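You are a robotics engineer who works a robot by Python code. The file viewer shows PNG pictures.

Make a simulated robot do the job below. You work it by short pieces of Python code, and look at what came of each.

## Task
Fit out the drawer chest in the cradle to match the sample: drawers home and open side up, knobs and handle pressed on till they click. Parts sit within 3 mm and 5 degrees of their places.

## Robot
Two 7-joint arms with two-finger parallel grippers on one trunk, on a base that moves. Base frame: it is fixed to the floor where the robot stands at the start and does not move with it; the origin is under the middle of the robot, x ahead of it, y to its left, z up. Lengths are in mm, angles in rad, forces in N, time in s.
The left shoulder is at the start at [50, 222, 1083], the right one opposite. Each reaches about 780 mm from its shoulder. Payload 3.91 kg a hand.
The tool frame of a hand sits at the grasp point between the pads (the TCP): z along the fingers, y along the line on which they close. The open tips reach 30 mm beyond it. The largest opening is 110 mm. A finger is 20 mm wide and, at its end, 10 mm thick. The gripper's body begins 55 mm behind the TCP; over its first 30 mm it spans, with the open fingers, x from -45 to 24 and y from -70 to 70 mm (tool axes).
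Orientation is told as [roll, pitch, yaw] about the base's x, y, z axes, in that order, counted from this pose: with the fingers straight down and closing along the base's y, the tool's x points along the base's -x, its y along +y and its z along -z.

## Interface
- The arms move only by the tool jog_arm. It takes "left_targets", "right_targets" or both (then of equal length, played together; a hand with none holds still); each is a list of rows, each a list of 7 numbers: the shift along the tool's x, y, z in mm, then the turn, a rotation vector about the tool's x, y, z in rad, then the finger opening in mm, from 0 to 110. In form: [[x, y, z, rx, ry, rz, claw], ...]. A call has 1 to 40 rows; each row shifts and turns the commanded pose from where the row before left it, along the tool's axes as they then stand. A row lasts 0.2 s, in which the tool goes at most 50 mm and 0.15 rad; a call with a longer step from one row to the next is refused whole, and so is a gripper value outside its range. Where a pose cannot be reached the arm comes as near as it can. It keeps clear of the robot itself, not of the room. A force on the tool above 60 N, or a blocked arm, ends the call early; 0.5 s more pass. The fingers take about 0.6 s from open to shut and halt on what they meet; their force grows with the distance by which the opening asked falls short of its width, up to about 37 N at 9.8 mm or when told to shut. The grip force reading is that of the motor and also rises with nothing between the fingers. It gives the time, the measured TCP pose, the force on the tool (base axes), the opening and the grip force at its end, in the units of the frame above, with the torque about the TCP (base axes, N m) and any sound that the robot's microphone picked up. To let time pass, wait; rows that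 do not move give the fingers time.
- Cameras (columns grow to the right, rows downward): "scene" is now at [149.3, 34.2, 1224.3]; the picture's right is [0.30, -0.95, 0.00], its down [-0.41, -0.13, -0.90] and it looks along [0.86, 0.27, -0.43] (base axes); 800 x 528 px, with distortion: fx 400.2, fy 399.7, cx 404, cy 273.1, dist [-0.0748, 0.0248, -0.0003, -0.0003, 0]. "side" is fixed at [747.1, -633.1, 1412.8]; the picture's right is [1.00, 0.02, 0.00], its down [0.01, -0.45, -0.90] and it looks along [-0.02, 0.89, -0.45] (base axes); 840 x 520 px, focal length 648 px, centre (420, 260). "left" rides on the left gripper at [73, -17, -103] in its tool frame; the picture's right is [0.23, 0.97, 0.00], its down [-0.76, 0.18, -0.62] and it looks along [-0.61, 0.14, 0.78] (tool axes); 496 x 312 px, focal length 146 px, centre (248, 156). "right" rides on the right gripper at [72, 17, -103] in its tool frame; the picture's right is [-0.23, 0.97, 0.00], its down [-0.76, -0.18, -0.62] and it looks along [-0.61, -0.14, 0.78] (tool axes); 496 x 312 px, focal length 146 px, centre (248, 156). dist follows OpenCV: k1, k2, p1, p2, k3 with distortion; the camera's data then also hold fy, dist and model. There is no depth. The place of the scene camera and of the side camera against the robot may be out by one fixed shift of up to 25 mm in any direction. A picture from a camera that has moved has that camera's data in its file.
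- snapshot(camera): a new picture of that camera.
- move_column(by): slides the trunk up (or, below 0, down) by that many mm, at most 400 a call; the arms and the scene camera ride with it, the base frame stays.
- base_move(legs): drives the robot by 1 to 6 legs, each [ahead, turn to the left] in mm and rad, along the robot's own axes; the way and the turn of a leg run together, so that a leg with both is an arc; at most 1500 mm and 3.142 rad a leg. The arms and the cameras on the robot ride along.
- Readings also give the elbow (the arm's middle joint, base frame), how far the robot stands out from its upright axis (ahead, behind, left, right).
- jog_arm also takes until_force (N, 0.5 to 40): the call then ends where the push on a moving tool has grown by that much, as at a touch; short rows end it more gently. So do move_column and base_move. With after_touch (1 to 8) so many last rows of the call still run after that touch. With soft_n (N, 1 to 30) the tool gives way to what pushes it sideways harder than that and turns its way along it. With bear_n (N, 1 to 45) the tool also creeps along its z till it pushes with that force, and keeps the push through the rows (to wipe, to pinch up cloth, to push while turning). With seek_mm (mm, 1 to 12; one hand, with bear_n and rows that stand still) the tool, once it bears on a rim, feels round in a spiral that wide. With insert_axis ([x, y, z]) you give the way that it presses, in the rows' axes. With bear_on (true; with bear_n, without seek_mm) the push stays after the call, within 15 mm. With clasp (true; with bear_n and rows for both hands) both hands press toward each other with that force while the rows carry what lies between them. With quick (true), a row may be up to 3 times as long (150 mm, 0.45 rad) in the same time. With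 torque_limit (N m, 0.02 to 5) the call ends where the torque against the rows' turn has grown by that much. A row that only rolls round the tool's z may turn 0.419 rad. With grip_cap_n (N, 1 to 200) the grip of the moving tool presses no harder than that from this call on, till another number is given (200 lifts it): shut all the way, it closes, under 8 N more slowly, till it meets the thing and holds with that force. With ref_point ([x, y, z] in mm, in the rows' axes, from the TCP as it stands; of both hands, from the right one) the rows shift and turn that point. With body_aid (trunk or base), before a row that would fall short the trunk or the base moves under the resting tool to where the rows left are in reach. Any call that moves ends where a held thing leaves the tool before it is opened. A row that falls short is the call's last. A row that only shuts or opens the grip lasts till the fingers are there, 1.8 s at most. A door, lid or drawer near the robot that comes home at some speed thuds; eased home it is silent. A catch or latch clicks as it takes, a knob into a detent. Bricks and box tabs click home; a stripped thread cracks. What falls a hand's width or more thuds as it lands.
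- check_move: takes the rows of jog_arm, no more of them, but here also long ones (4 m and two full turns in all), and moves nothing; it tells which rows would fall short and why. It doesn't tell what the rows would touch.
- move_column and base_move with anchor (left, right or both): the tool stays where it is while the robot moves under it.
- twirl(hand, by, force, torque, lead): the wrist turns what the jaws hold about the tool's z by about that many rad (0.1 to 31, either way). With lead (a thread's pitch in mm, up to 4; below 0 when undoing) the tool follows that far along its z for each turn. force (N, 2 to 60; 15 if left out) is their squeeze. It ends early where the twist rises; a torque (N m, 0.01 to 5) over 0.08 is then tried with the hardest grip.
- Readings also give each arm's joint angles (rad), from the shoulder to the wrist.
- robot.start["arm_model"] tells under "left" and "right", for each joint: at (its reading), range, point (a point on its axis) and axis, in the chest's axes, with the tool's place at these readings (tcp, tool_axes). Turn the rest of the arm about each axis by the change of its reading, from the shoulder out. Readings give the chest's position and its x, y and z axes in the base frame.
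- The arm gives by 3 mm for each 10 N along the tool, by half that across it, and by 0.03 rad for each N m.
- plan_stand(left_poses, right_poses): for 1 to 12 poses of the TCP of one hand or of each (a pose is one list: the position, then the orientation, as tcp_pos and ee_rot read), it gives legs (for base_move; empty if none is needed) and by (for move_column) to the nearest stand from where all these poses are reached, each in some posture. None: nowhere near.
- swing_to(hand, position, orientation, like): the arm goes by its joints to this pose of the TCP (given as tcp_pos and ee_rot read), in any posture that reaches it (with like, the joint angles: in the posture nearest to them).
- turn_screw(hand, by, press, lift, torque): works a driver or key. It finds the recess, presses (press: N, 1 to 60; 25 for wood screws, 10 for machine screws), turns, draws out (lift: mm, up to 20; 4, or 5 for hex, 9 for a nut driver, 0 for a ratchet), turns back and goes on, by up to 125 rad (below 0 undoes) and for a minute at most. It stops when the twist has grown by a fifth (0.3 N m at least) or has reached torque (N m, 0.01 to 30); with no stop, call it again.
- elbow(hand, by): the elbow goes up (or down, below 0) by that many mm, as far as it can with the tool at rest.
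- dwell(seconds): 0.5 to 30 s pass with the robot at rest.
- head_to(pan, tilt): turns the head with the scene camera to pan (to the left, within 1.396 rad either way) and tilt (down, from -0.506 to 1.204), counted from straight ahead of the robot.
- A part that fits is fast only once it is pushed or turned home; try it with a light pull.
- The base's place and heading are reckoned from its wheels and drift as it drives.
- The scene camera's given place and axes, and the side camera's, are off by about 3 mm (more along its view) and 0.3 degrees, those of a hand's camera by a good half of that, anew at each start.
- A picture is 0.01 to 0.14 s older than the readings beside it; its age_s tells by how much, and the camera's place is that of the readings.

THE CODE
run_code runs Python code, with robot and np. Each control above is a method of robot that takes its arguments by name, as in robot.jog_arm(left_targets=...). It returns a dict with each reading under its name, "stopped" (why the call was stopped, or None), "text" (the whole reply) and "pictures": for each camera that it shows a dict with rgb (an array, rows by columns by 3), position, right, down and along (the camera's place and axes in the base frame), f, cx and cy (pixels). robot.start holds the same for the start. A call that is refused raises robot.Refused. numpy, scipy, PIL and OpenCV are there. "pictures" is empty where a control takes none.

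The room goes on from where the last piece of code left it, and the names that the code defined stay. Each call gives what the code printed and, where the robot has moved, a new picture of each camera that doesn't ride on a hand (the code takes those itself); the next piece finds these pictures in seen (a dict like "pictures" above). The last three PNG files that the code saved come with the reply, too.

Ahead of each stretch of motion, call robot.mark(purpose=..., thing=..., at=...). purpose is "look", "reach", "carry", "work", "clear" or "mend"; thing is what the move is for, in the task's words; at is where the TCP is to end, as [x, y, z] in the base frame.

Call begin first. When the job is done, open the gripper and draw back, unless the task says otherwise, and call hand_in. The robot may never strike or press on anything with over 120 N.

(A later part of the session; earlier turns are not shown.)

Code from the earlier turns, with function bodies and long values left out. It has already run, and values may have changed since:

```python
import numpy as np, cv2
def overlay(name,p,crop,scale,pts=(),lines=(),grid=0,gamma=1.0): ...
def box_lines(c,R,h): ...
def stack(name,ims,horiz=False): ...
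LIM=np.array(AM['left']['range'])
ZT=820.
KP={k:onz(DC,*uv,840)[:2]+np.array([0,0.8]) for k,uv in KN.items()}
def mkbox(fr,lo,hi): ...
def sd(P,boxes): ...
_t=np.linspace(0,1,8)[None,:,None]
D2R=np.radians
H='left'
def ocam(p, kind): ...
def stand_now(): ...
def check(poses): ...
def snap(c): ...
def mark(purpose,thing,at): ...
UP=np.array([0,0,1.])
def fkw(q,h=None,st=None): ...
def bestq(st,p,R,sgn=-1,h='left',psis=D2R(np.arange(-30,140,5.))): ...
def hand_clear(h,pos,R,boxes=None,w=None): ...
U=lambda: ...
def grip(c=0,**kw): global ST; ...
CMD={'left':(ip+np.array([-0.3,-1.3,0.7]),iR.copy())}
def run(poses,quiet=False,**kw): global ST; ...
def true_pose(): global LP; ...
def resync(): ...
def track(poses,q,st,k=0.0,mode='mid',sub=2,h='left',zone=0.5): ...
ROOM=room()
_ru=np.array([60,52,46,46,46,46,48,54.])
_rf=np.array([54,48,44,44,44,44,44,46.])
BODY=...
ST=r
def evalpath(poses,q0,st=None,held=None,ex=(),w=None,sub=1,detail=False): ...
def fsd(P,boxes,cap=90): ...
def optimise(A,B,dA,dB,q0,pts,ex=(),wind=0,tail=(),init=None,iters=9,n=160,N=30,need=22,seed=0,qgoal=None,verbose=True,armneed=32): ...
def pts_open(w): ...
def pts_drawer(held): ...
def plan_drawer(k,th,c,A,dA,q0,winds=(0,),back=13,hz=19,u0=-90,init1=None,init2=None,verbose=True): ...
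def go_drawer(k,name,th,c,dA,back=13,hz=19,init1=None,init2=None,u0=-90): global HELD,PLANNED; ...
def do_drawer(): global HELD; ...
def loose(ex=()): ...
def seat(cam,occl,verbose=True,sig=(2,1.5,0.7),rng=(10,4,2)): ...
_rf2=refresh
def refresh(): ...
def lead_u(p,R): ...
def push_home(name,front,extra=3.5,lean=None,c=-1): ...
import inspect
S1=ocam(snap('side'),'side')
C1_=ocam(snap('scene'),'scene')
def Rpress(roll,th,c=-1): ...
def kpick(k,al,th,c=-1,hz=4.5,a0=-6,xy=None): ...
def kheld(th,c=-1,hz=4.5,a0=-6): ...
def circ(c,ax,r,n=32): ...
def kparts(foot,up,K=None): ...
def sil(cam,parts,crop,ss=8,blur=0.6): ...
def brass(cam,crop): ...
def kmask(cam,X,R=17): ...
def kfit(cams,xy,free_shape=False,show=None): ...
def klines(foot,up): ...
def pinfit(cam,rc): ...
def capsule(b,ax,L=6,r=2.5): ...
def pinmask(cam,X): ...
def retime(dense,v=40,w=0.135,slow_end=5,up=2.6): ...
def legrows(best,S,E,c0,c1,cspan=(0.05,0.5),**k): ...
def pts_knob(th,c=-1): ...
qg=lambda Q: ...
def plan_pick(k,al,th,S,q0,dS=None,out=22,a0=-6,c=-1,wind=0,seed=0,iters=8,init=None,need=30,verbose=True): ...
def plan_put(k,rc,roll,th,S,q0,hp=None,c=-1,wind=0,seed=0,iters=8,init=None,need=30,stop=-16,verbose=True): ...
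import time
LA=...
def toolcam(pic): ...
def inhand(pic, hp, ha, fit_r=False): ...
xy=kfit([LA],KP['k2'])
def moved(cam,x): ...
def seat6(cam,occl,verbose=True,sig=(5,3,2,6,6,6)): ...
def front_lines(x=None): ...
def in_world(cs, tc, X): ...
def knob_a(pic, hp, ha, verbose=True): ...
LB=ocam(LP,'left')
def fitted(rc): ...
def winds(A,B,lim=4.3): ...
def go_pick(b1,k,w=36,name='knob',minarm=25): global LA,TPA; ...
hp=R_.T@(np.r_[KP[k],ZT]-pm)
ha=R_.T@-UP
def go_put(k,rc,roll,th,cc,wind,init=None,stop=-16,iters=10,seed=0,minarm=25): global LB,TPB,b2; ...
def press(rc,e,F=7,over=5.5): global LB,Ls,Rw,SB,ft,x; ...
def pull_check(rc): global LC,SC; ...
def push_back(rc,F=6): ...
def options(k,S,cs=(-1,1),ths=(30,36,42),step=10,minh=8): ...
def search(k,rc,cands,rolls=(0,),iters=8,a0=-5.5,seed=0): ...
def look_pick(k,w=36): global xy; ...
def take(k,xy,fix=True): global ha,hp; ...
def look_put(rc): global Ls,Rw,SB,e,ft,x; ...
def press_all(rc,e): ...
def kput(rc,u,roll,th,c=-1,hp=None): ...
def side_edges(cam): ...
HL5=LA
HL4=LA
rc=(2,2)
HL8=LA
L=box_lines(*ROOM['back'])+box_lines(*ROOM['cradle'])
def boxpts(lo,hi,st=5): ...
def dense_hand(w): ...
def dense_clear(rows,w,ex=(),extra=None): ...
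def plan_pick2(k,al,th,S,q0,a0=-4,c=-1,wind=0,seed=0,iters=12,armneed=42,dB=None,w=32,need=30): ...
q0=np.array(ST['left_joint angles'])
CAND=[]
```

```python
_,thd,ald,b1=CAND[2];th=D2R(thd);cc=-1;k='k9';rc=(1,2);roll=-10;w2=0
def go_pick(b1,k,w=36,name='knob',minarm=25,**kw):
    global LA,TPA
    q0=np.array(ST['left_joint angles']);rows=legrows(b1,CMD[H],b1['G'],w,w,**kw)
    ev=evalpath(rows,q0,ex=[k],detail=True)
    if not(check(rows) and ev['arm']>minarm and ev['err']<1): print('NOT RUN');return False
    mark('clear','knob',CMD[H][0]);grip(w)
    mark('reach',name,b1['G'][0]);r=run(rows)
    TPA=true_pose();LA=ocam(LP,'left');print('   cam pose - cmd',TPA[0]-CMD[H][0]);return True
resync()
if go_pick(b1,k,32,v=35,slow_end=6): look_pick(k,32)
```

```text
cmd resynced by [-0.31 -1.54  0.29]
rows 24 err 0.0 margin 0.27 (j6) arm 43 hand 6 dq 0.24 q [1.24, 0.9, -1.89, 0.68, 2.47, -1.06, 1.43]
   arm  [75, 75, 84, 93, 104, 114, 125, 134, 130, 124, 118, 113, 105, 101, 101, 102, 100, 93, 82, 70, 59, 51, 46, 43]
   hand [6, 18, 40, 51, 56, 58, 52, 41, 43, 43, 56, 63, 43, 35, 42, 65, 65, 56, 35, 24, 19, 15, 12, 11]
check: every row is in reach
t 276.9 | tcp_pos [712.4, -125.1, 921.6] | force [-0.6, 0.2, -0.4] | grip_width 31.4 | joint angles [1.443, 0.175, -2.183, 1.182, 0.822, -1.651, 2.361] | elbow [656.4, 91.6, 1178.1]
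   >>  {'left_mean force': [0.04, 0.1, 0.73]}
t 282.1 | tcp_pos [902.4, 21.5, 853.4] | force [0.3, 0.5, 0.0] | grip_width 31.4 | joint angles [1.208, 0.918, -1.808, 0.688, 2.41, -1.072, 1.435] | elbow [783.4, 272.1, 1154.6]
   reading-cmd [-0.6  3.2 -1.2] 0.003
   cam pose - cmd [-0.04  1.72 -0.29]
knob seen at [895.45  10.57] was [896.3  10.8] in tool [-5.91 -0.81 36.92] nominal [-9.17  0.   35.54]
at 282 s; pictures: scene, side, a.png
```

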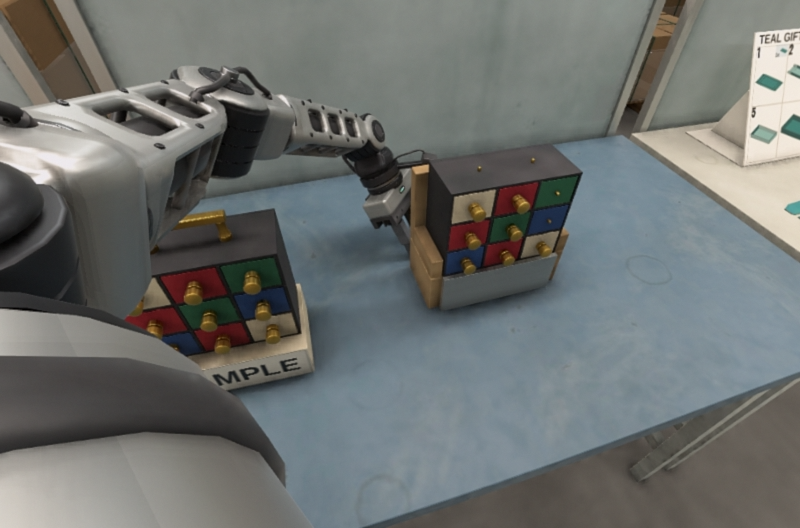

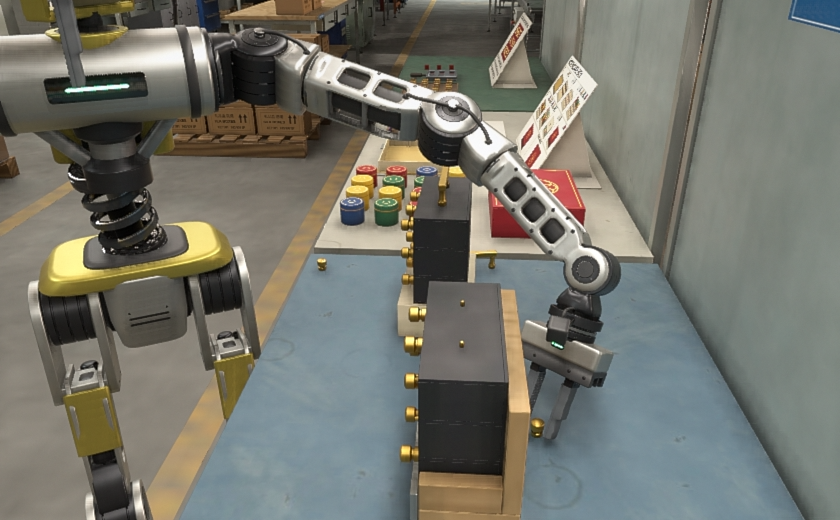

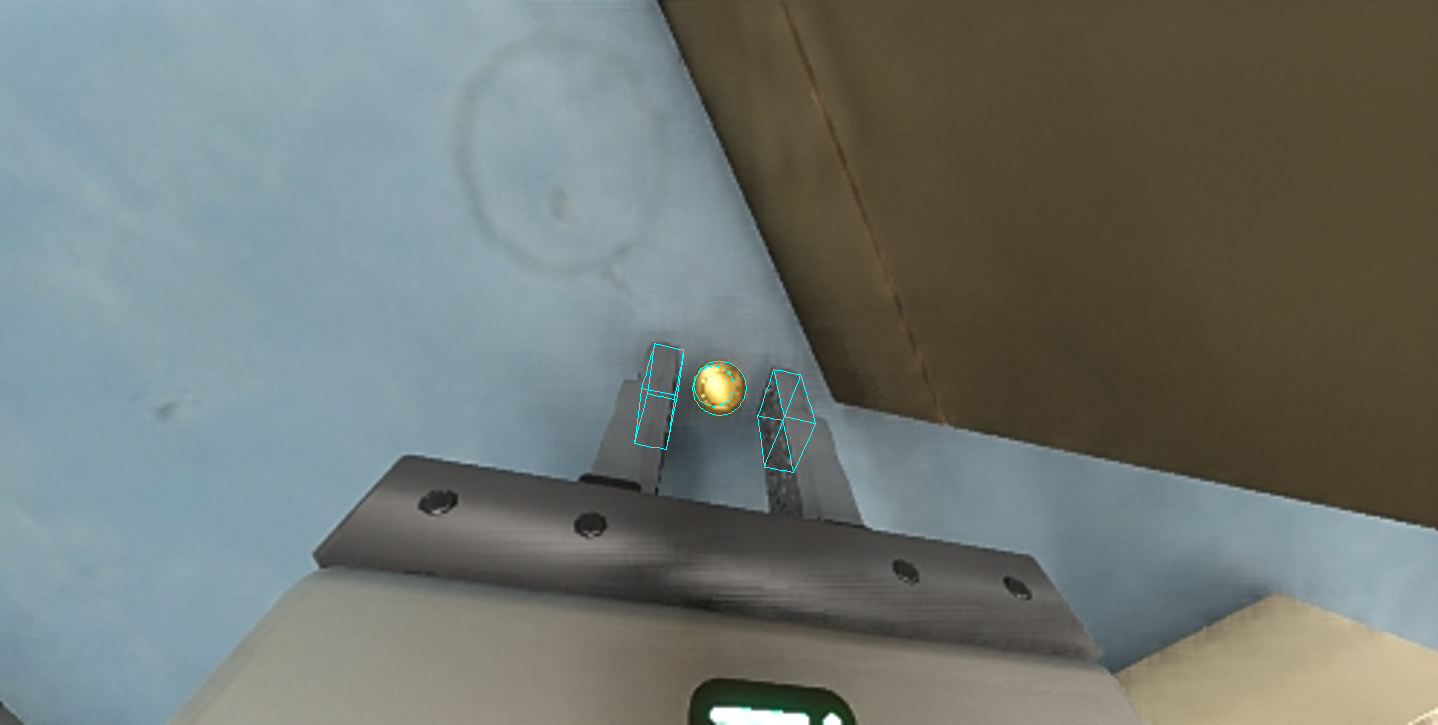

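```python
take(k,xy)
def plan_put2(k,rc,roll,th,S,q0,hp,c=-1,wind=0,seed=0,iters=12,need=30,stop=-13.5,dA=None,armneed=42,init=None):
    dA=UP if dA is None else dA/np.linalg.norm(dA);E=kput(rc,stop,roll,th,c,hp);E=(E[0]+1.2*UP,E[1]);A=(S[0]+dA*26,S[1]);B=(E[0]-U()*14,E[1]);qa=track([A+(0,)],q0,stand_now())[-1][0]
    b=optimise(A,B,dA,-U(),qa,pts_knob(th,c),[k],wind=wind,tail=[E,kput(rc,5,roll,th,c,hp)],need=need,seed=seed,iters=iters,qgoal=qg,armneed=armneed,init=init);b['G']=E;b['S']=S;return b
q0=np.array(ST['left_joint angles']);a=np.array([np.cos(D2R(ald)),np.sin(D2R(ald)),0]);CAND=[]
for seed in range(3):
    b=plan_put2(k,rc,D2R(roll),th,CMD[H],q0,hp,seed=seed,dA=UP+0.4*a);rows=legrows(b,CMD[H],b['G'],0,0,v=36,up=3.5);ev=evalpath(rows,q0,w=18);dc=dense_clear(rows,18,extra=np.r_[circ(hp,ha,8,8)]);CAND.append((b['cost']-0.3*min(dc[4:-3]),b,rows,ev,dc));print(len(rows),ev['cl'].round().astype(int).tolist()[:8],dc)
_,b2,rows,ev,dc=min(CAND,key=lambda a:a[0])
def carry(rows,b2):
    global TPB,LB
    if not check(rows): return False
    mark('carry','knob',b2['G'][0]);run(rows);TPB=true_pose();LB=ocam(LP,'left');return True
if min(dc[4:-3])>=20 and ev['arm']>38 and carry(rows,b2): look_put(rc)
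```

```text
t 282.6 | tcp_pos [902.5, 21.5, 853.3] | force [-0.3, -0.5, -0.7] | grip_width 16.5 | joint angles [1.208, 0.918, -1.808, 0.688, 2.41, -1.072, 1.436] | elbow [783.4, 272.1, 1154.6]
   >>  {'left_mean force': [0.0, -0.03, 0.01]}
   cmd resynced by [-0.28  1.97 -0.82]
held [-5.68  0.   36.49] [-0.47 -0.    0.88]
cost 29 T 26 margin 0.27 arm 66 hand slack 2 err 0.0 |q6| 1.11 [1.6, 0.25, -2.21, 1.39, 0.84, -1.65, 2.54]
23 [43, 53, 71, 91, 108, 119, 126, 130] [18, 22, 29, 34, 38, 41, 42, 45, 54, 60, 60, 56, 44, 37, 39, 36, 37, 38, 41, 36, 26, 12, 5]
cost 30 T 27 margin 0.26 arm 66 hand slack 1 err 0.0 |q6| 1.14 [1.59, 0.25, -2.2, 1.39, 0.84, -1.66, 2.53]
23 [43, 53, 68, 86, 102, 113, 118, 121] [17, 22, 28, 32, 39, 46, 45, 47, 53, 60, 59, 48, 40, 43, 45, 50, 51, 46, 43, 37, 25, 12, 5]
cost 29 T 25 margin 0.26 arm 66 hand slack 0 err 0.0 |q6| 1.10 [1.61, 0.24, -2.23, 1.39, 0.86, -1.64, 2.55]
22 [43, 53, 72, 93, 110, 120, 123, 126] [18, 22, 28, 36, 45, 52, 45, 36, 39, 45, 38, 32, 34, 44, 46, 44, 40, 41, 38, 26, 12, 5]
check: every row is in reach
t 287.6 | tcp_pos [698.0, -121.8, 974.3] | force [-0.4, 0.4, 1.0] | grip_width 16.5 | joint angles [1.597, 0.237, -2.176, 1.424, 0.84, -1.705, 2.545] | elbow [673.0, 97.9, 1220.2]
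   reading-cmd [ 1.4  0.5 -0.3] 0.006
seated by [-2.57 -1.01 -1.93  1.98  1.57  1.45] drawer dv [ 0.   0.   0.3  0.1 -0.8 -0.3  0.6  0.4 -0.4] grow 0.26 n 123 rms 0.21
foot from pin [-15.92  -1.18  -0.36] by reading [-12.16   1.38   0.83] axis [ 1.   -0.01 -0.  ]
at 288 s; pictures: scene, side, a.png
```

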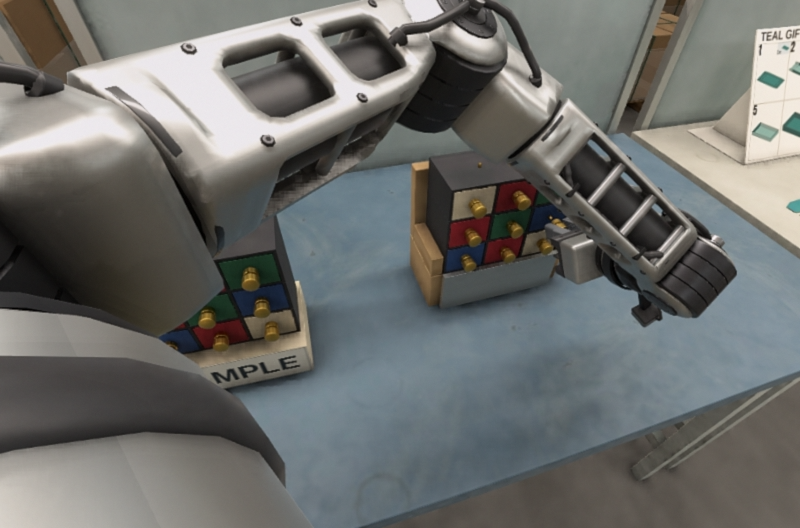

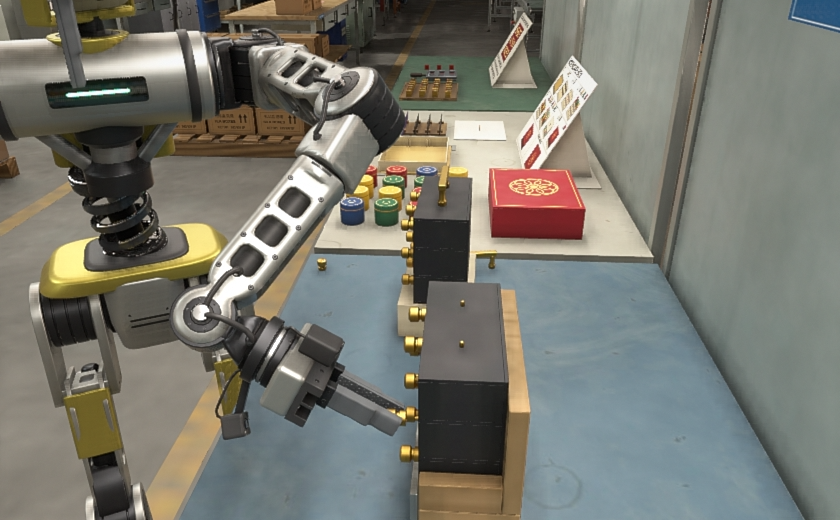

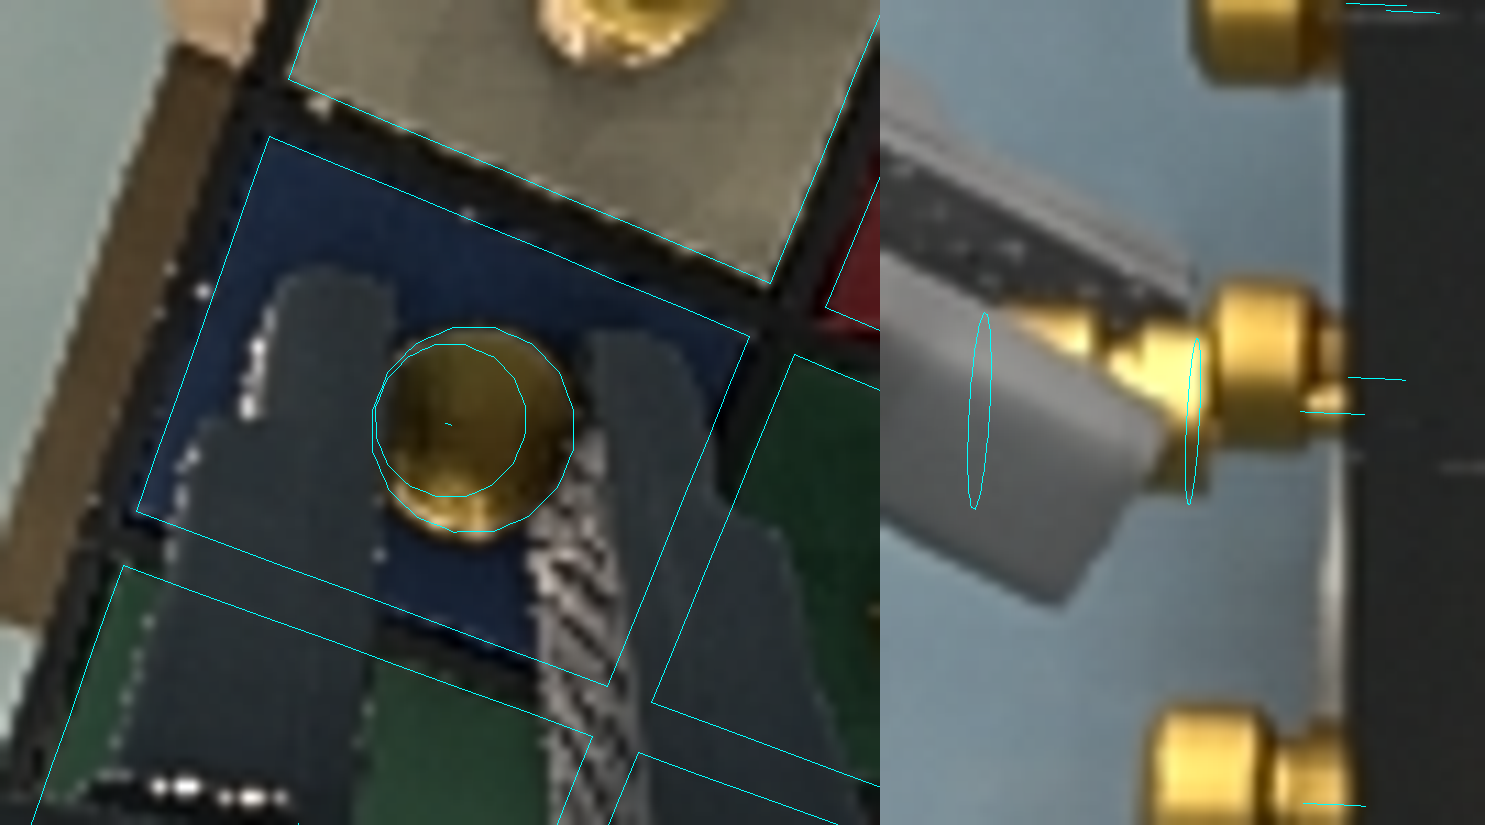

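```python
press_all(rc,(-15.6,-0.9,0.0))
```

```text
t 290.1 | tcp_pos [711.5, -122.0, 974.6] | force [-2.5, -0.7, 0.0] | grip_width 16.5 | joint angles [1.606, 0.265, -2.19, 1.417, 0.833, -1.672, 2.529] | elbow [677.4, 105.6, 1223.3]
   >> stopped in row 8 (left hand): the force on the tool changed by as much as was asked; the commanded pose now lies on the row's line, as far along as the tool got {'heard': 'snap'}
   reading-cmd [ 0.   0.3 -0. ] 0.008
went [14.86  0.9   0.  ] of 15.6 heard: snap
foot from pin [-1.21 -0.91 -0.1 ]
t 290.8 | tcp_pos [709.8, -122.1, 974.2] | force [0.0, -0.8, -0.9] | grip_width 16.5 | joint angles [1.606, 0.262, -2.189, 1.426, 0.833, -1.681, 2.534] | elbow [680.5, 101.1, 1220.4]
   reading-cmd [ 2.3 -0.  -0.4] 0.006
at 291 s; pictures: scene, side, a.png
```

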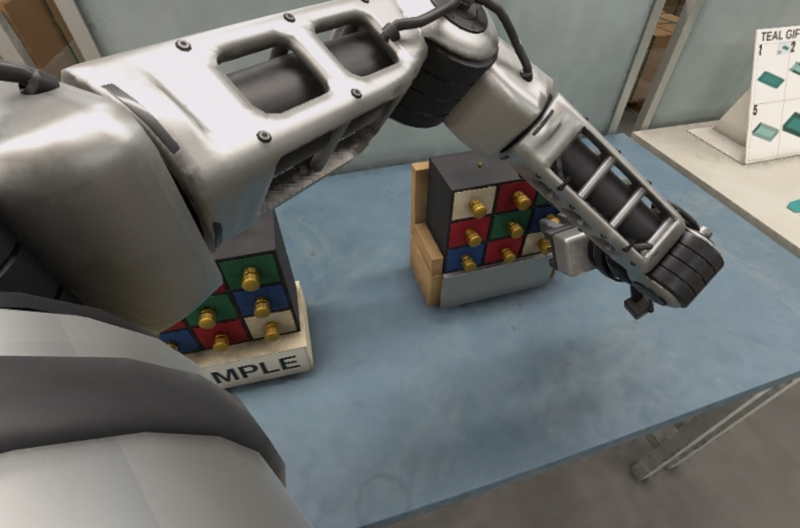

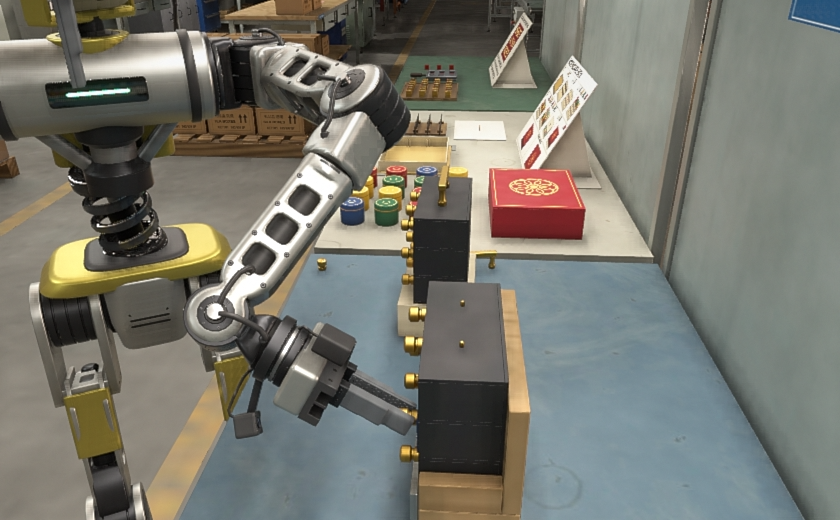

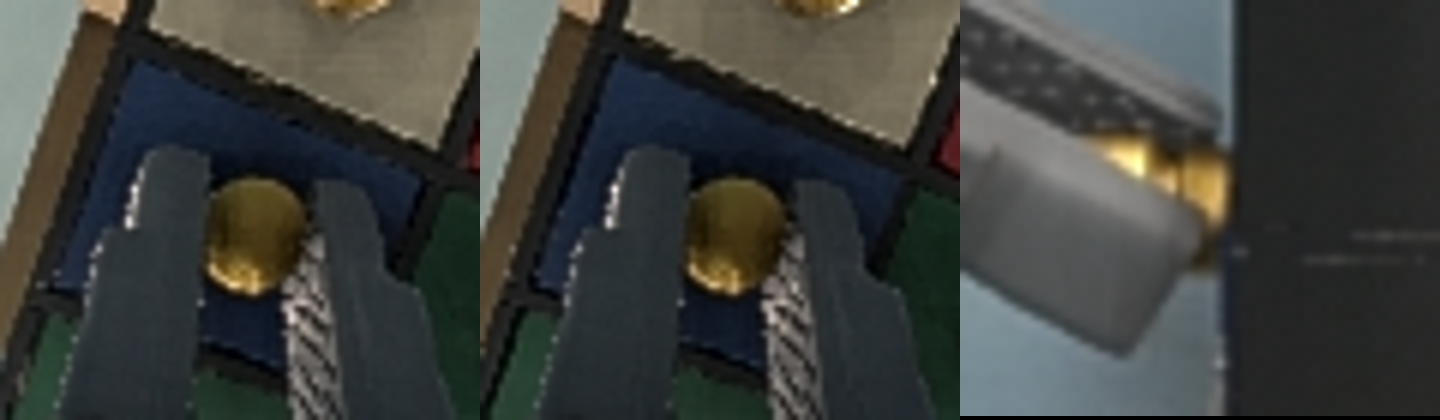

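```python
r=push_back(rc);fitted(rc)
print(LIM.T);st=stand_now();k='k1';bx=loose([k])+[b for n,b in ROOM.items() if n!='table']
for thd in(10,16,22,28,34,40):
    out=[]
    for al in range(-180,180,20):
        p,R=kpick(k,D2R(al),D2R(thd),-1);hc=hand_clear(H,p,R,bx,w=36);bs=[bestq(st,p,R,sgn=s_) for s_ in(-1,1)]
        for b in bs:
            if b is not None and b[0]>0.35 and hc>10: out.append('%d:%.2f[q4 %.1f q5 %.1f q6 %.1f q7 %.1f]'%(al,b[0],*b[1][3:]))
    print(thd,' '.join(out))
```

```text
t 292.4 | tcp_pos [713.0, -121.4, 974.6] | force [-1.3, 0.3, -0.8] | grip_width 16.5 | joint angles [1.602, 0.267, -2.185, 1.421, 0.829, -1.677, 2.527] | elbow [681.8, 103.6, 1223.5]
   >> stopped in row 4 (left hand): the force on the tool changed by as much as was asked; the commanded pose now lies on the row's line, as far along as the tool got {}
   reading-cmd [ 0.1  1.  -0. ] 0.006
pushed back 5.461103251458624
[[-1.15 -0.4  -2.57  0.03 -2.86 -2.01 -3.  ]
 [ 2.97  2.57  2.57  2.51  2.86  2.01  3.  ]]
10 
16 
22 0:0.37[q4 2.3 q5 0.7 q6 -0.2 q7 1.8] 0:0.37[q4 2.3 q5 -2.5 q6 0.2 q7 -1.4]
28 0:0.49[q4 2.3 q5 1.5 q6 -0.2 q7 1.0] 0:0.49[q4 2.3 q5 -1.6 q6 0.2 q7 -2.1]
34 -20:0.41[q4 2.3 q5 1.4 q6 -0.6 q7 0.9] -20:0.41[q4 2.3 q5 -1.7 q6 0.6 q7 -2.3] 0:0.59[q4 2.2 q5 2.0 q6 -0.3 q7 0.6] 0:0.59[q4 2.2 q5 -1.2 q6 0.3 q7 -2.6]
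40
at 292 s; pictures: scene, side
```

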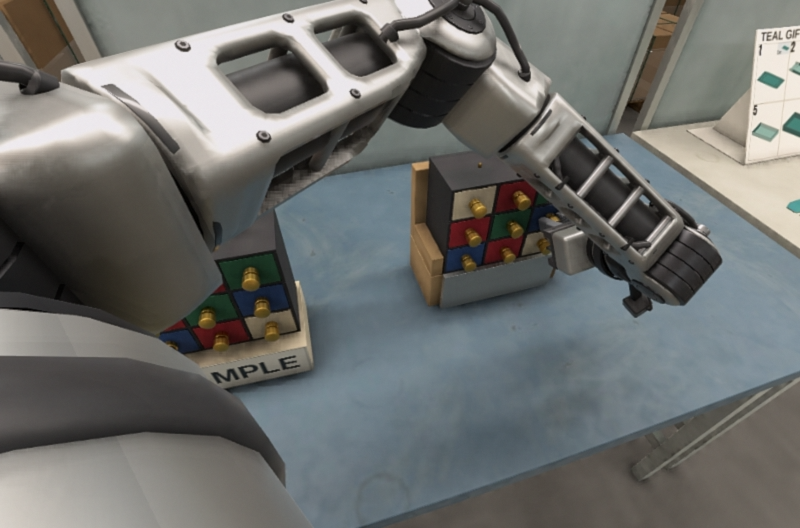

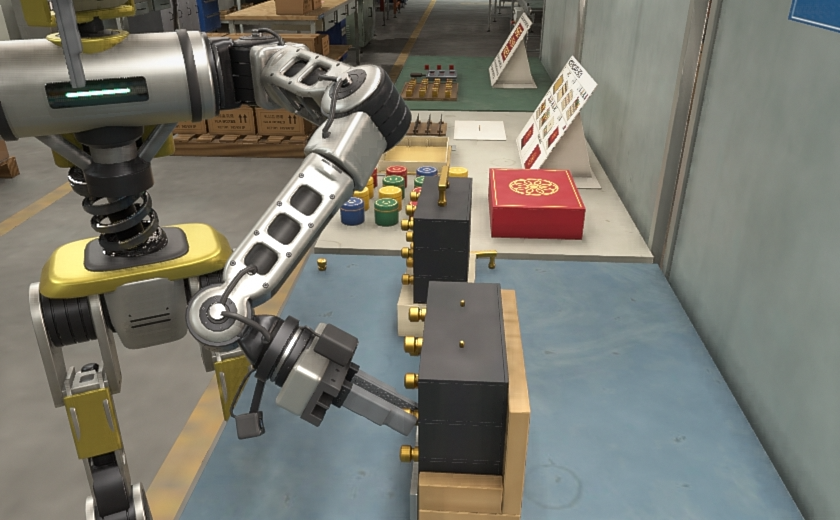

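```python
for thd in(30,33,36,39,42):
    out=[]
    for al in range(-30,50,10):
        p,R=kpick(k,D2R(al),D2R(thd),-1);hc=hand_clear(H,p,R,bx,w=36);b=bestq(st,p,R,sgn=-1)
        if b is not None and b[0]>0.2: out.append('%d:m%.2f/c%d/h%d/q6 %.2f/psi%d'%(al,b[3],b[4],hc,b[1][5],b[2]))
    print(thd,' '.join(out))
q0=np.array(ST['left_joint angles']);CAND=[]
for thd,ald in((34,0),(34,-10),(33,8),(37,5)):
    th=D2R(thd);al=D2R(ald);print(thd,ald,end=' ')
    b=plan_pick2('k1',al,th,CMD[H],q0,a0=-5.5,w=36,iters=14,armneed=36);CAND.append((b['cost'],thd,ald,b))
```

```text
30 -30:m0.15/c36/h57/q6 -0.68/psi-14 -20:m0.18/c32/h55/q6 -0.50/psi-20 -10:m0.22/c33/h53/q6 -0.42/psi-20 0:m0.26/c38/h56/q6 -0.19/psi-29 10:m0.23/c51/h65/q6 -0.17/psi-29
33 -30:m0.17/c26/h51/q6 -0.68/psi-14 -20:m0.21/c23/h48/q6 -0.59/psi-14 -10:m0.25/c24/h46/q6 -0.44/psi-20 0:m0.29/c29/h49/q6 -0.24/psi-29 10:m0.27/c44/h59/q6 -0.23/psi-29
36 -30:m0.17/c18/h44/q6 -0.77/psi-10 -20:m0.17/c15/h41/q6 -0.69/psi-10 -10:m0.29/c14/h40/q6 -0.47/psi-20 0:m0.32/c23/h43/q6 -0.36/psi-25 10:m0.25/c38/h53/q6 -0.31/psi-29
39 -30:m0.10/c10/h38/q6 -0.87/psi-5 0:m0.35/c16/h37/q6 -0.42/psi-25 10:m0.19/c35/h47/q6 -0.42/psi-25
42 0:m0.37/c10/h32/q6 -0.48/psi-25 10:m0.19/c32/h43/q6 -0.49/psi-25 40:m0.10/c18/h89/q6 -1.90/psi85
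34 0 cost 89 T 33 margin 0.04 arm 24 hand slack 1 err 0.0 |q6| 0.38 [0.72, 1.96, -2.34, 2.21, 1.91, -0.38, 0.6]
34 -10 cost 87 T 31 margin 0.06 arm 20 hand slack 2 err 0.0 |q6| 0.45 [0.69, 1.93, -2.27, 2.25, 1.64, -0.45, 0.78]
33 8 cost 94 T 34 margin 0.02 arm 30 hand slack -0 err 0.2 |q6| 0.34 [0.83, 2.03, -2.45, 2.19, 2.02, -0.37, 0.55]
37 5 cost 98 T 34 margin 0.04 arm 22 hand slack 3 err 0.0 |q6| 0.44 [0.85, 2.0, -2.43, 2.15, 2.08, -0.47, 0.48]
at 292 s; pictures: none, as the robot has not moved
```

```python
b=CAND[1][3];rows=legrows(b,CMD[H],b['G'],36,36);ev=evalpath(rows,q0,ex=['k1'],detail=True)
for r_,q in list(zip(rows,ev['Q']))[::2]: print(r_[0].round(),q)
def plan_pick3(k,al,th,S,q0,dB,init,a0=-5.5,c=-1,wind=0,seed=0,iters=16,armneed=34,w=36,need=30,n=220):
    G=kpick(k,al,th,c,a0=a0);A=(S[0]-U()*22,S[1]);dB=dB/np.linalg.norm(dB);B=(G[0]+dB*28,G[1]);qa=track([A+(0,)],q0,stand_now())[-1][0]
    b=optimise(A,B,-U(),dB,qa,pts_open(w),[k],wind=wind,tail=[G],need=need,seed=seed,iters=iters,qgoal=None,armneed=armneed,init=init,n=n);b['G']=G;b['S']=S;return b
CAND=[]
for thd,ald in((34,0),(33,10)):
  for init in(((700,100,1250),(850,600,1150)),((650,100,1150),(750,650,1100))):
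    th=D2R(thd);al=D2R(ald);print(thd,ald,end=' ');a=np.array([np.cos(al),np.sin(al),0])
    b=plan_pick3('k1',al,th,CMD[H],q0,UP+0.7*a,tuple(np.array(v,float) for v in init));CAND.append((b['cost'],thd,ald,b))
```

```text
rows 26 err 0.0 margin 0.06 (j4) arm 20 hand 6 dq 0.20 q [0.67, 1.92, -2.26, 2.25, 1.64, -0.43, 0.78]
   arm  [84, 81, 81, 83, 85, 89, 93, 98, 103, 109, 98, 71, 47, 39, 34, 32, 24, 21, 21, 21, 20, 20, 20, 21, 20, 20]
   hand [6, 24, 50, 70, 87, 103, 116, 126, 127, 129, 128, 125, 116, 118, 108, 75, 50, 43, 43, 43, 42, 42, 41, 44, 44, 44]
[ 698. -122.  975.] [ 1.6   0.24 -2.18  1.43  0.84 -1.71  2.55]
[ 643. -105.  976.] [ 1.59  0.21 -2.04  1.47  1.02 -1.8   2.56]
[610. -77. 974.] [ 1.57  0.26 -1.92  1.53  1.22 -1.82  2.55]
[587. -47. 968.] [ 1.53  0.35 -1.81  1.6   1.38 -1.79  2.52]
[569. -13. 959.] [ 1.48  0.48 -1.73  1.7   1.52 -1.71  2.48]
[554.  30. 946.] [ 1.39  0.65 -1.66  1.85  1.62 -1.59  2.41]
[542.  91. 928.] [ 1.26  0.88 -1.64  2.05  1.65 -1.4   2.27]
[537. 165. 908.] [ 1.11  1.16 -1.67  2.26  1.6  -1.18  2.07]
[539. 240. 893.] [ 0.97  1.44 -1.76  2.39  1.52 -0.97  1.81]
[544. 316. 883.] [ 0.83  1.69 -1.88  2.45  1.47 -0.79  1.51]
[551. 392. 882.] [ 0.72  1.9  -2.02  2.44  1.48 -0.65  1.2 ]
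[558. 461. 886.] [ 0.64  2.04 -2.14  2.36  1.62 -0.54  0.81]
[560. 477. 862.] [ 0.66  1.96 -2.24  2.27  1.65 -0.46  0.76]
34 0 cost 83 T 32 margin 0.05 arm 16 hand slack 2 err 0.0 |q6| 0.45 [0.84, 2.01, -2.41, 2.21, 1.83, -0.45, 0.66]
34 0 cost 82 T 32 margin 0.07 arm 15 hand slack 0 err 0.0 |q6| 0.51 [0.93, 2.06, -2.46, 2.21, 1.77, -0.51, 0.69]
33 10 cost 75 T 33 margin 0.03 arm 26 hand slack 1 err 0.0 |q6| 0.38 [0.9, 2.07, -2.49, 2.19, 2.0, -0.4, 0.57]
33 10 cost 75 T 32 margin 0.03 arm 27 hand slack -0 err 0.0 |q6| 0.42 [0.97, 2.12, -2.52, 2.19, 1.92, -0.46, 0.62]
at 292 s; pictures: none, as the robot has not moved
```

```python
print(_t.ravel(),_ru,_rf);print(BODY);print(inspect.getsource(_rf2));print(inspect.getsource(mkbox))
b=CAND[2][3];rows=legrows(b,CMD[H],b['G'],36,36);ev=evalpath(rows,q0,ex=['k1'],detail=True)
for r_,q in list(zip(rows,ev['Q']))[9::2]:
    p,R,S,E,W=fkw(q);pts=np.concatenate([S+(E-S)*_t,E+(W-E)*_t]);rr=np.r_[_ru,_rf];D={n:sd(pts,[bb])-rr for n,bb in ROOM.items()};n=min(D,key=lambda n:D[n].min())
    print(r_[0].round(),q,'E',E.round(),'W',W.round(),n,D[n].argmin(),round(D[n].min()))
```

```text
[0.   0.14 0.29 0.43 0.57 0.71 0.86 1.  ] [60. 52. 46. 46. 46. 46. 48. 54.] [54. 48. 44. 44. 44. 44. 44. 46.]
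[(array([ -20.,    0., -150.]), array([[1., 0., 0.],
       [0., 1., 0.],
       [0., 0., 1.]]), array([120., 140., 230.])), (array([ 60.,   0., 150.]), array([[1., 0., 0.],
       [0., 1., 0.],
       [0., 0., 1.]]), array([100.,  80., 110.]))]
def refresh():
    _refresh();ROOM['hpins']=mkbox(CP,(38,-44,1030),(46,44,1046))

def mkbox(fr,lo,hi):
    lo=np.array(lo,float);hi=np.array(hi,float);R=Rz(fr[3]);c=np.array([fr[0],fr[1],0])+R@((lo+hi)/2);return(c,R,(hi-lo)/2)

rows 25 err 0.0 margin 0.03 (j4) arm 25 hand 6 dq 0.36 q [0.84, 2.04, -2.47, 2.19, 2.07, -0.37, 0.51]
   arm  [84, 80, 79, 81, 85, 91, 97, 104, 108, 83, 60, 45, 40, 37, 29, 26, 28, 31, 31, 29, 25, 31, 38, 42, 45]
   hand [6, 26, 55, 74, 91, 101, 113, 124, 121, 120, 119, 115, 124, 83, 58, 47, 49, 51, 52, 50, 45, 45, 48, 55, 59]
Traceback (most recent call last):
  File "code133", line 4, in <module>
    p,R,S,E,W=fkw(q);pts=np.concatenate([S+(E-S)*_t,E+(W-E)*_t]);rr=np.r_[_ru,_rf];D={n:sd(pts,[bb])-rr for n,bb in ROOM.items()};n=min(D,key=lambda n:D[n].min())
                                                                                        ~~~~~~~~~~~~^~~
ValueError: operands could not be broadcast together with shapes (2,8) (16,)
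at 292 s; pictures: none, as the robot has not moved
```

```python
tt=_t.reshape(-1,1)
for r_,q in list(zip(rows,ev['Q']))[9::2]:
    p,R,S,E,W=fkw(q);pts=np.concatenate([S+(E-S)*tt,E+(W-E)*tt]);rr=np.r_[_ru,_rf];D={n:sd(pts,[bb])-rr for n,bb in ROOM.items()};n=min(D,key=lambda n:D[n].min())
    print(r_[0].round(),q,'E',E.round(),'W',W.round(),n,D[n].argmin(),round(D[n].min()))
def after(st,a,t):
    h=st[2];x,y=st[:2]
    if abs(t)<1e-6: return(x+a*np.cos(h),y+a*np.sin(h),h,st[3])
    r=a/t;return(x+r*(np.sin(h+t)-np.sin(h)),y-r*(np.cos(h+t)-np.cos(h)),h+t,st[3])
st=stand_now();bx=loose(['k1'])+[b for n,b in ROOM.items() if n!='table']
PK=[(thd,al,*kpick('k1',D2R(al),D2R(thd),-1)) for thd in(28,36,44) for al in range(-60,121,15)];PK=[x_ for x_ in PK if hand_clear(H,x_[2],x_[3],bx,w=36)>20]
t0=time.time()
for a_ in(0,-80,-160,-240):
    for t_ in(-0.3,-0.15,0,0.15,0.3):
        s_=after(st,a_,t_);best=(-1,)
        for thd,al,p,R in PK:
            b=bestq(s_,p,R,psis=D2R(np.arange(-40,140,10.)))
            if b is None or b[0]<0: continue
            sc=min(b[0],abs(b[1][5])/0.6)
            if sc>best[0]: best=(sc,thd,al,b[1],b[4])
        pr=max([(bb[0],roll) for roll in(-45,-30,-15,0) for bb in [bestq(s_,*kput((0,2),0,D2R(roll),D2R(best[1] if len(best)>1 else 36)))] if bb is not None],default=(-1,0))
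        print(a_,t_,np.round(s_[:3],2),'k1',np.round(best[0],2),best[1:],'press',np.round(pr,2))
print(time.time()-t0)
```

```text
[568.  34. 920.] [ 1.36  0.7  -1.72  1.94  1.42 -1.5   2.64] E [ 761.  202. 1170.] W [ 562.    3. 1107.] shandle 7 83
[555.  88. 909.] [ 1.25  0.95 -1.69  2.13  1.44 -1.27  2.51] E [ 788.  275. 1161.] W [ 598.   69. 1093.] shandle 7 45
[545. 163. 897.] [ 1.1   1.27 -1.73  2.34  1.4  -0.97  2.27] E [ 797.  371. 1171.] W [ 625.  163. 1069.] shandle 11 37
[539. 242. 888.] [ 0.94  1.57 -1.85  2.45  1.36 -0.7   1.95] E [ 781.  453. 1206.] W [ 638.  257. 1049.] sample 14 26
[540. 322. 882.] [ 0.8   1.8  -2.    2.48  1.37 -0.52  1.64] E [ 755.  501. 1252.] W [ 642.  340. 1042.] sample 15 31
[549. 401. 881.] [ 0.67  1.98 -2.13  2.41  1.65 -0.37  1.11] E [ 730.  523. 1297.] W [ 651.  419. 1040.] sample 15 29
[569. 469. 882.] [ 0.75  2.14 -2.3   2.26  2.04 -0.46  0.55] E [ 695.  550. 1322.] W [ 671.  487. 1042.] sample 15 31
[564. 482. 861.] [ 0.83  2.08 -2.43  2.19  2.07 -0.4   0.51] E [ 704.  551. 1302.] W [ 666.  500. 1020.] sample 15 42
0 -0.3 [281.1  297.9   -1.45] k1 -1 () press [  0.6 -15. ]
0 -0.15 [281.1 297.9  -1.3] k1 0.35 (36, -45, array([ 0.27,  1.74, -2.  ,  2.35,  0.92, -0.52,  1.2 ]), np.float64(21.99905660340778)) press [  0.75 -15.  ]
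0 0 [281.1  297.9   -1.15] k1 0.45 (36, 0, array([ 0.39,  1.86, -2.09,  2.18,  2.27, -0.3 ,  0.31]), np.float64(21.523809635097393)) press [  0.81 -15.  ]
0 0.15 [281.1 297.9  -1. ] k1 0.75 (36, 45, array([ 0.15,  1.83, -2.  ,  2.12, -2.47, -0.45, -0.7 ]), np.float64(106.45790534301696)) press [  0.96 -15.  ]
0 0.3 [281.1  297.9   -0.85] k1 0.89 (44, 60, array([-0.26,  1.78, -1.55,  2.05, -2.44, -0.65, -0.53]), np.float64(122.57953069036114)) press [  1.15 -30.  ]
-80 -0.3 [259.7  374.67  -1.45] k1 0.36 (36, -45, array([ 0.36,  1.77, -1.98,  2.34,  1.18, -0.51,  1.1 ]), np.float64(24.669554045987454)) press [  0.87 -15.  ]
-80 -0.15 [253.94 373.07  -1.3 ] k1 0.53 (36, 30, array([ 0.45,  1.85, -2.32,  2.13, -2.48, -0.43, -0.73]), np.float64(72.3233096873966)) press [  0.94 -15.  ]
-80 0 [248.35 370.89  -1.15] k1 0.82 (44, 45, array([ 0.11,  1.77, -1.94,  2.04, -2.47, -0.64, -0.54]), np.float64(107.18065629920318)) press [  1.23 -30.  ]
-80 0.15 [243.01 368.16  -1.  ] k1 0.89 (44, 60, array([-0.39,  1.78, -1.4 ,  2.09, -2.23, -0.67, -0.58]), np.float64(122.57953069036114)) press [  1.34 -30.  ]
-80 0.3 [237.97 364.92  -0.85] k1 0.95 (44, 30, array([ 0.49,  1.73, -1.65,  2.03,  2.41, -0.68,  0.77]), np.float64(81.14782337487965)) press [  1.07 -45.  ]
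-160 -0.3 [238.31 451.45  -1.45] k1 0.72 (36, 30, array([ 0.32,  1.83, -2.17,  2.17, -2.25, -0.47, -0.79]), np.float64(71.17232480561117)) press [  1.14 -30.  ]
-160 -0.15 [226.77 448.23  -1.3 ] k1 0.92 (44, 30, array([ 2.52,  1.32,  1.97,  2.06, -2.42, -0.64, -0.52]), np.float64(69.62850363847028)) press [  1.49 -30.  ]
-160 0 [215.6  443.88  -1.15] k1 0.91 (44, 45, array([-0.46,  1.82, -1.18,  2.08, -2.4 , -0.58, -0.37]), np.float64(116.20981422509311)) press [  1.48 -45.  ]
-160 0.15 [204.92 438.43  -1.  ] k1 0.88 (44, 15, array([ 0.03,  1.66, -1.08,  1.96,  2.34, -0.79,  0.85]), np.float64(42.82985385265887)) press [  0.9 -45. ]
-160 0.3 [194.84 431.95  -0.85] k1 1.12 (44, 30, array([-0.49,  1.6 , -0.45,  1.93,  2.32, -0.78,  1.02]), np.float64(81.14782337487965)) press [-1  0]
-240 -0.3 [216.91 528.22  -1.45] k1 0.92 (44, 30, array([ 2.4 ,  1.3 ,  2.11,  2.07, -2.23, -0.69, -0.54]), np.float64(67.60998762433196)) press [  1.29 -45.  ]
-240 -0.15 [199.61 523.4   -1.3 ] k1 0.9 (44, 45, array([ 2.53,  1.3 ,  2.12,  2.09, -2.17, -0.62, -0.42]), np.float64(114.7325431652817)) press [  0.42 -45.  ]
-240 0 [182.85 516.87  -1.15] k1 1.05 (36, -60, array([ 1.11,  1.28, -1.85,  1.99,  1.61, -1.41,  0.78]), np.float64(50.948942090566604)) press [-1  0]
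-240 0.15 [166.82 508.69  -1.  ] k1 1.12 (28, -45, array([ 0.9 ,  1.26, -1.52,  1.97,  1.54, -1.41,  0.9 ]), np.float64(60.55950054977629)) press [-1  0]
-240 0.3 [151.72 498.97  -0.85] k1 1.55 (44, 30, array([ 0.16,  1.34, -0.8 ,  1.76,  2.08, -1.05,  1.3 ]), np.float64(81.14782337487965)) press [-1  0]
0.7408487796783447
at 292 s; pictures: none, as the robot has not moved
```

```python
ims=[overlay(None,HL4,(0,100,110,150),12,grid=10),overlay(None,HL5,(0,5,110,70),12,grid=10)]
stack('a.png',ims)
stack('b.png',[overlay(None,HL8,(416,150,496,230),9,grid=10),overlay(None,S1,(460,240,510,280),14,grid=5)],True)
CN=ocam(snap('scene'),'scene');overlay('c.png',C1_,(130,195,240,260),11,grid=10)
```

```text
at 292 s; pictures: a.png, b.png, c.png
```

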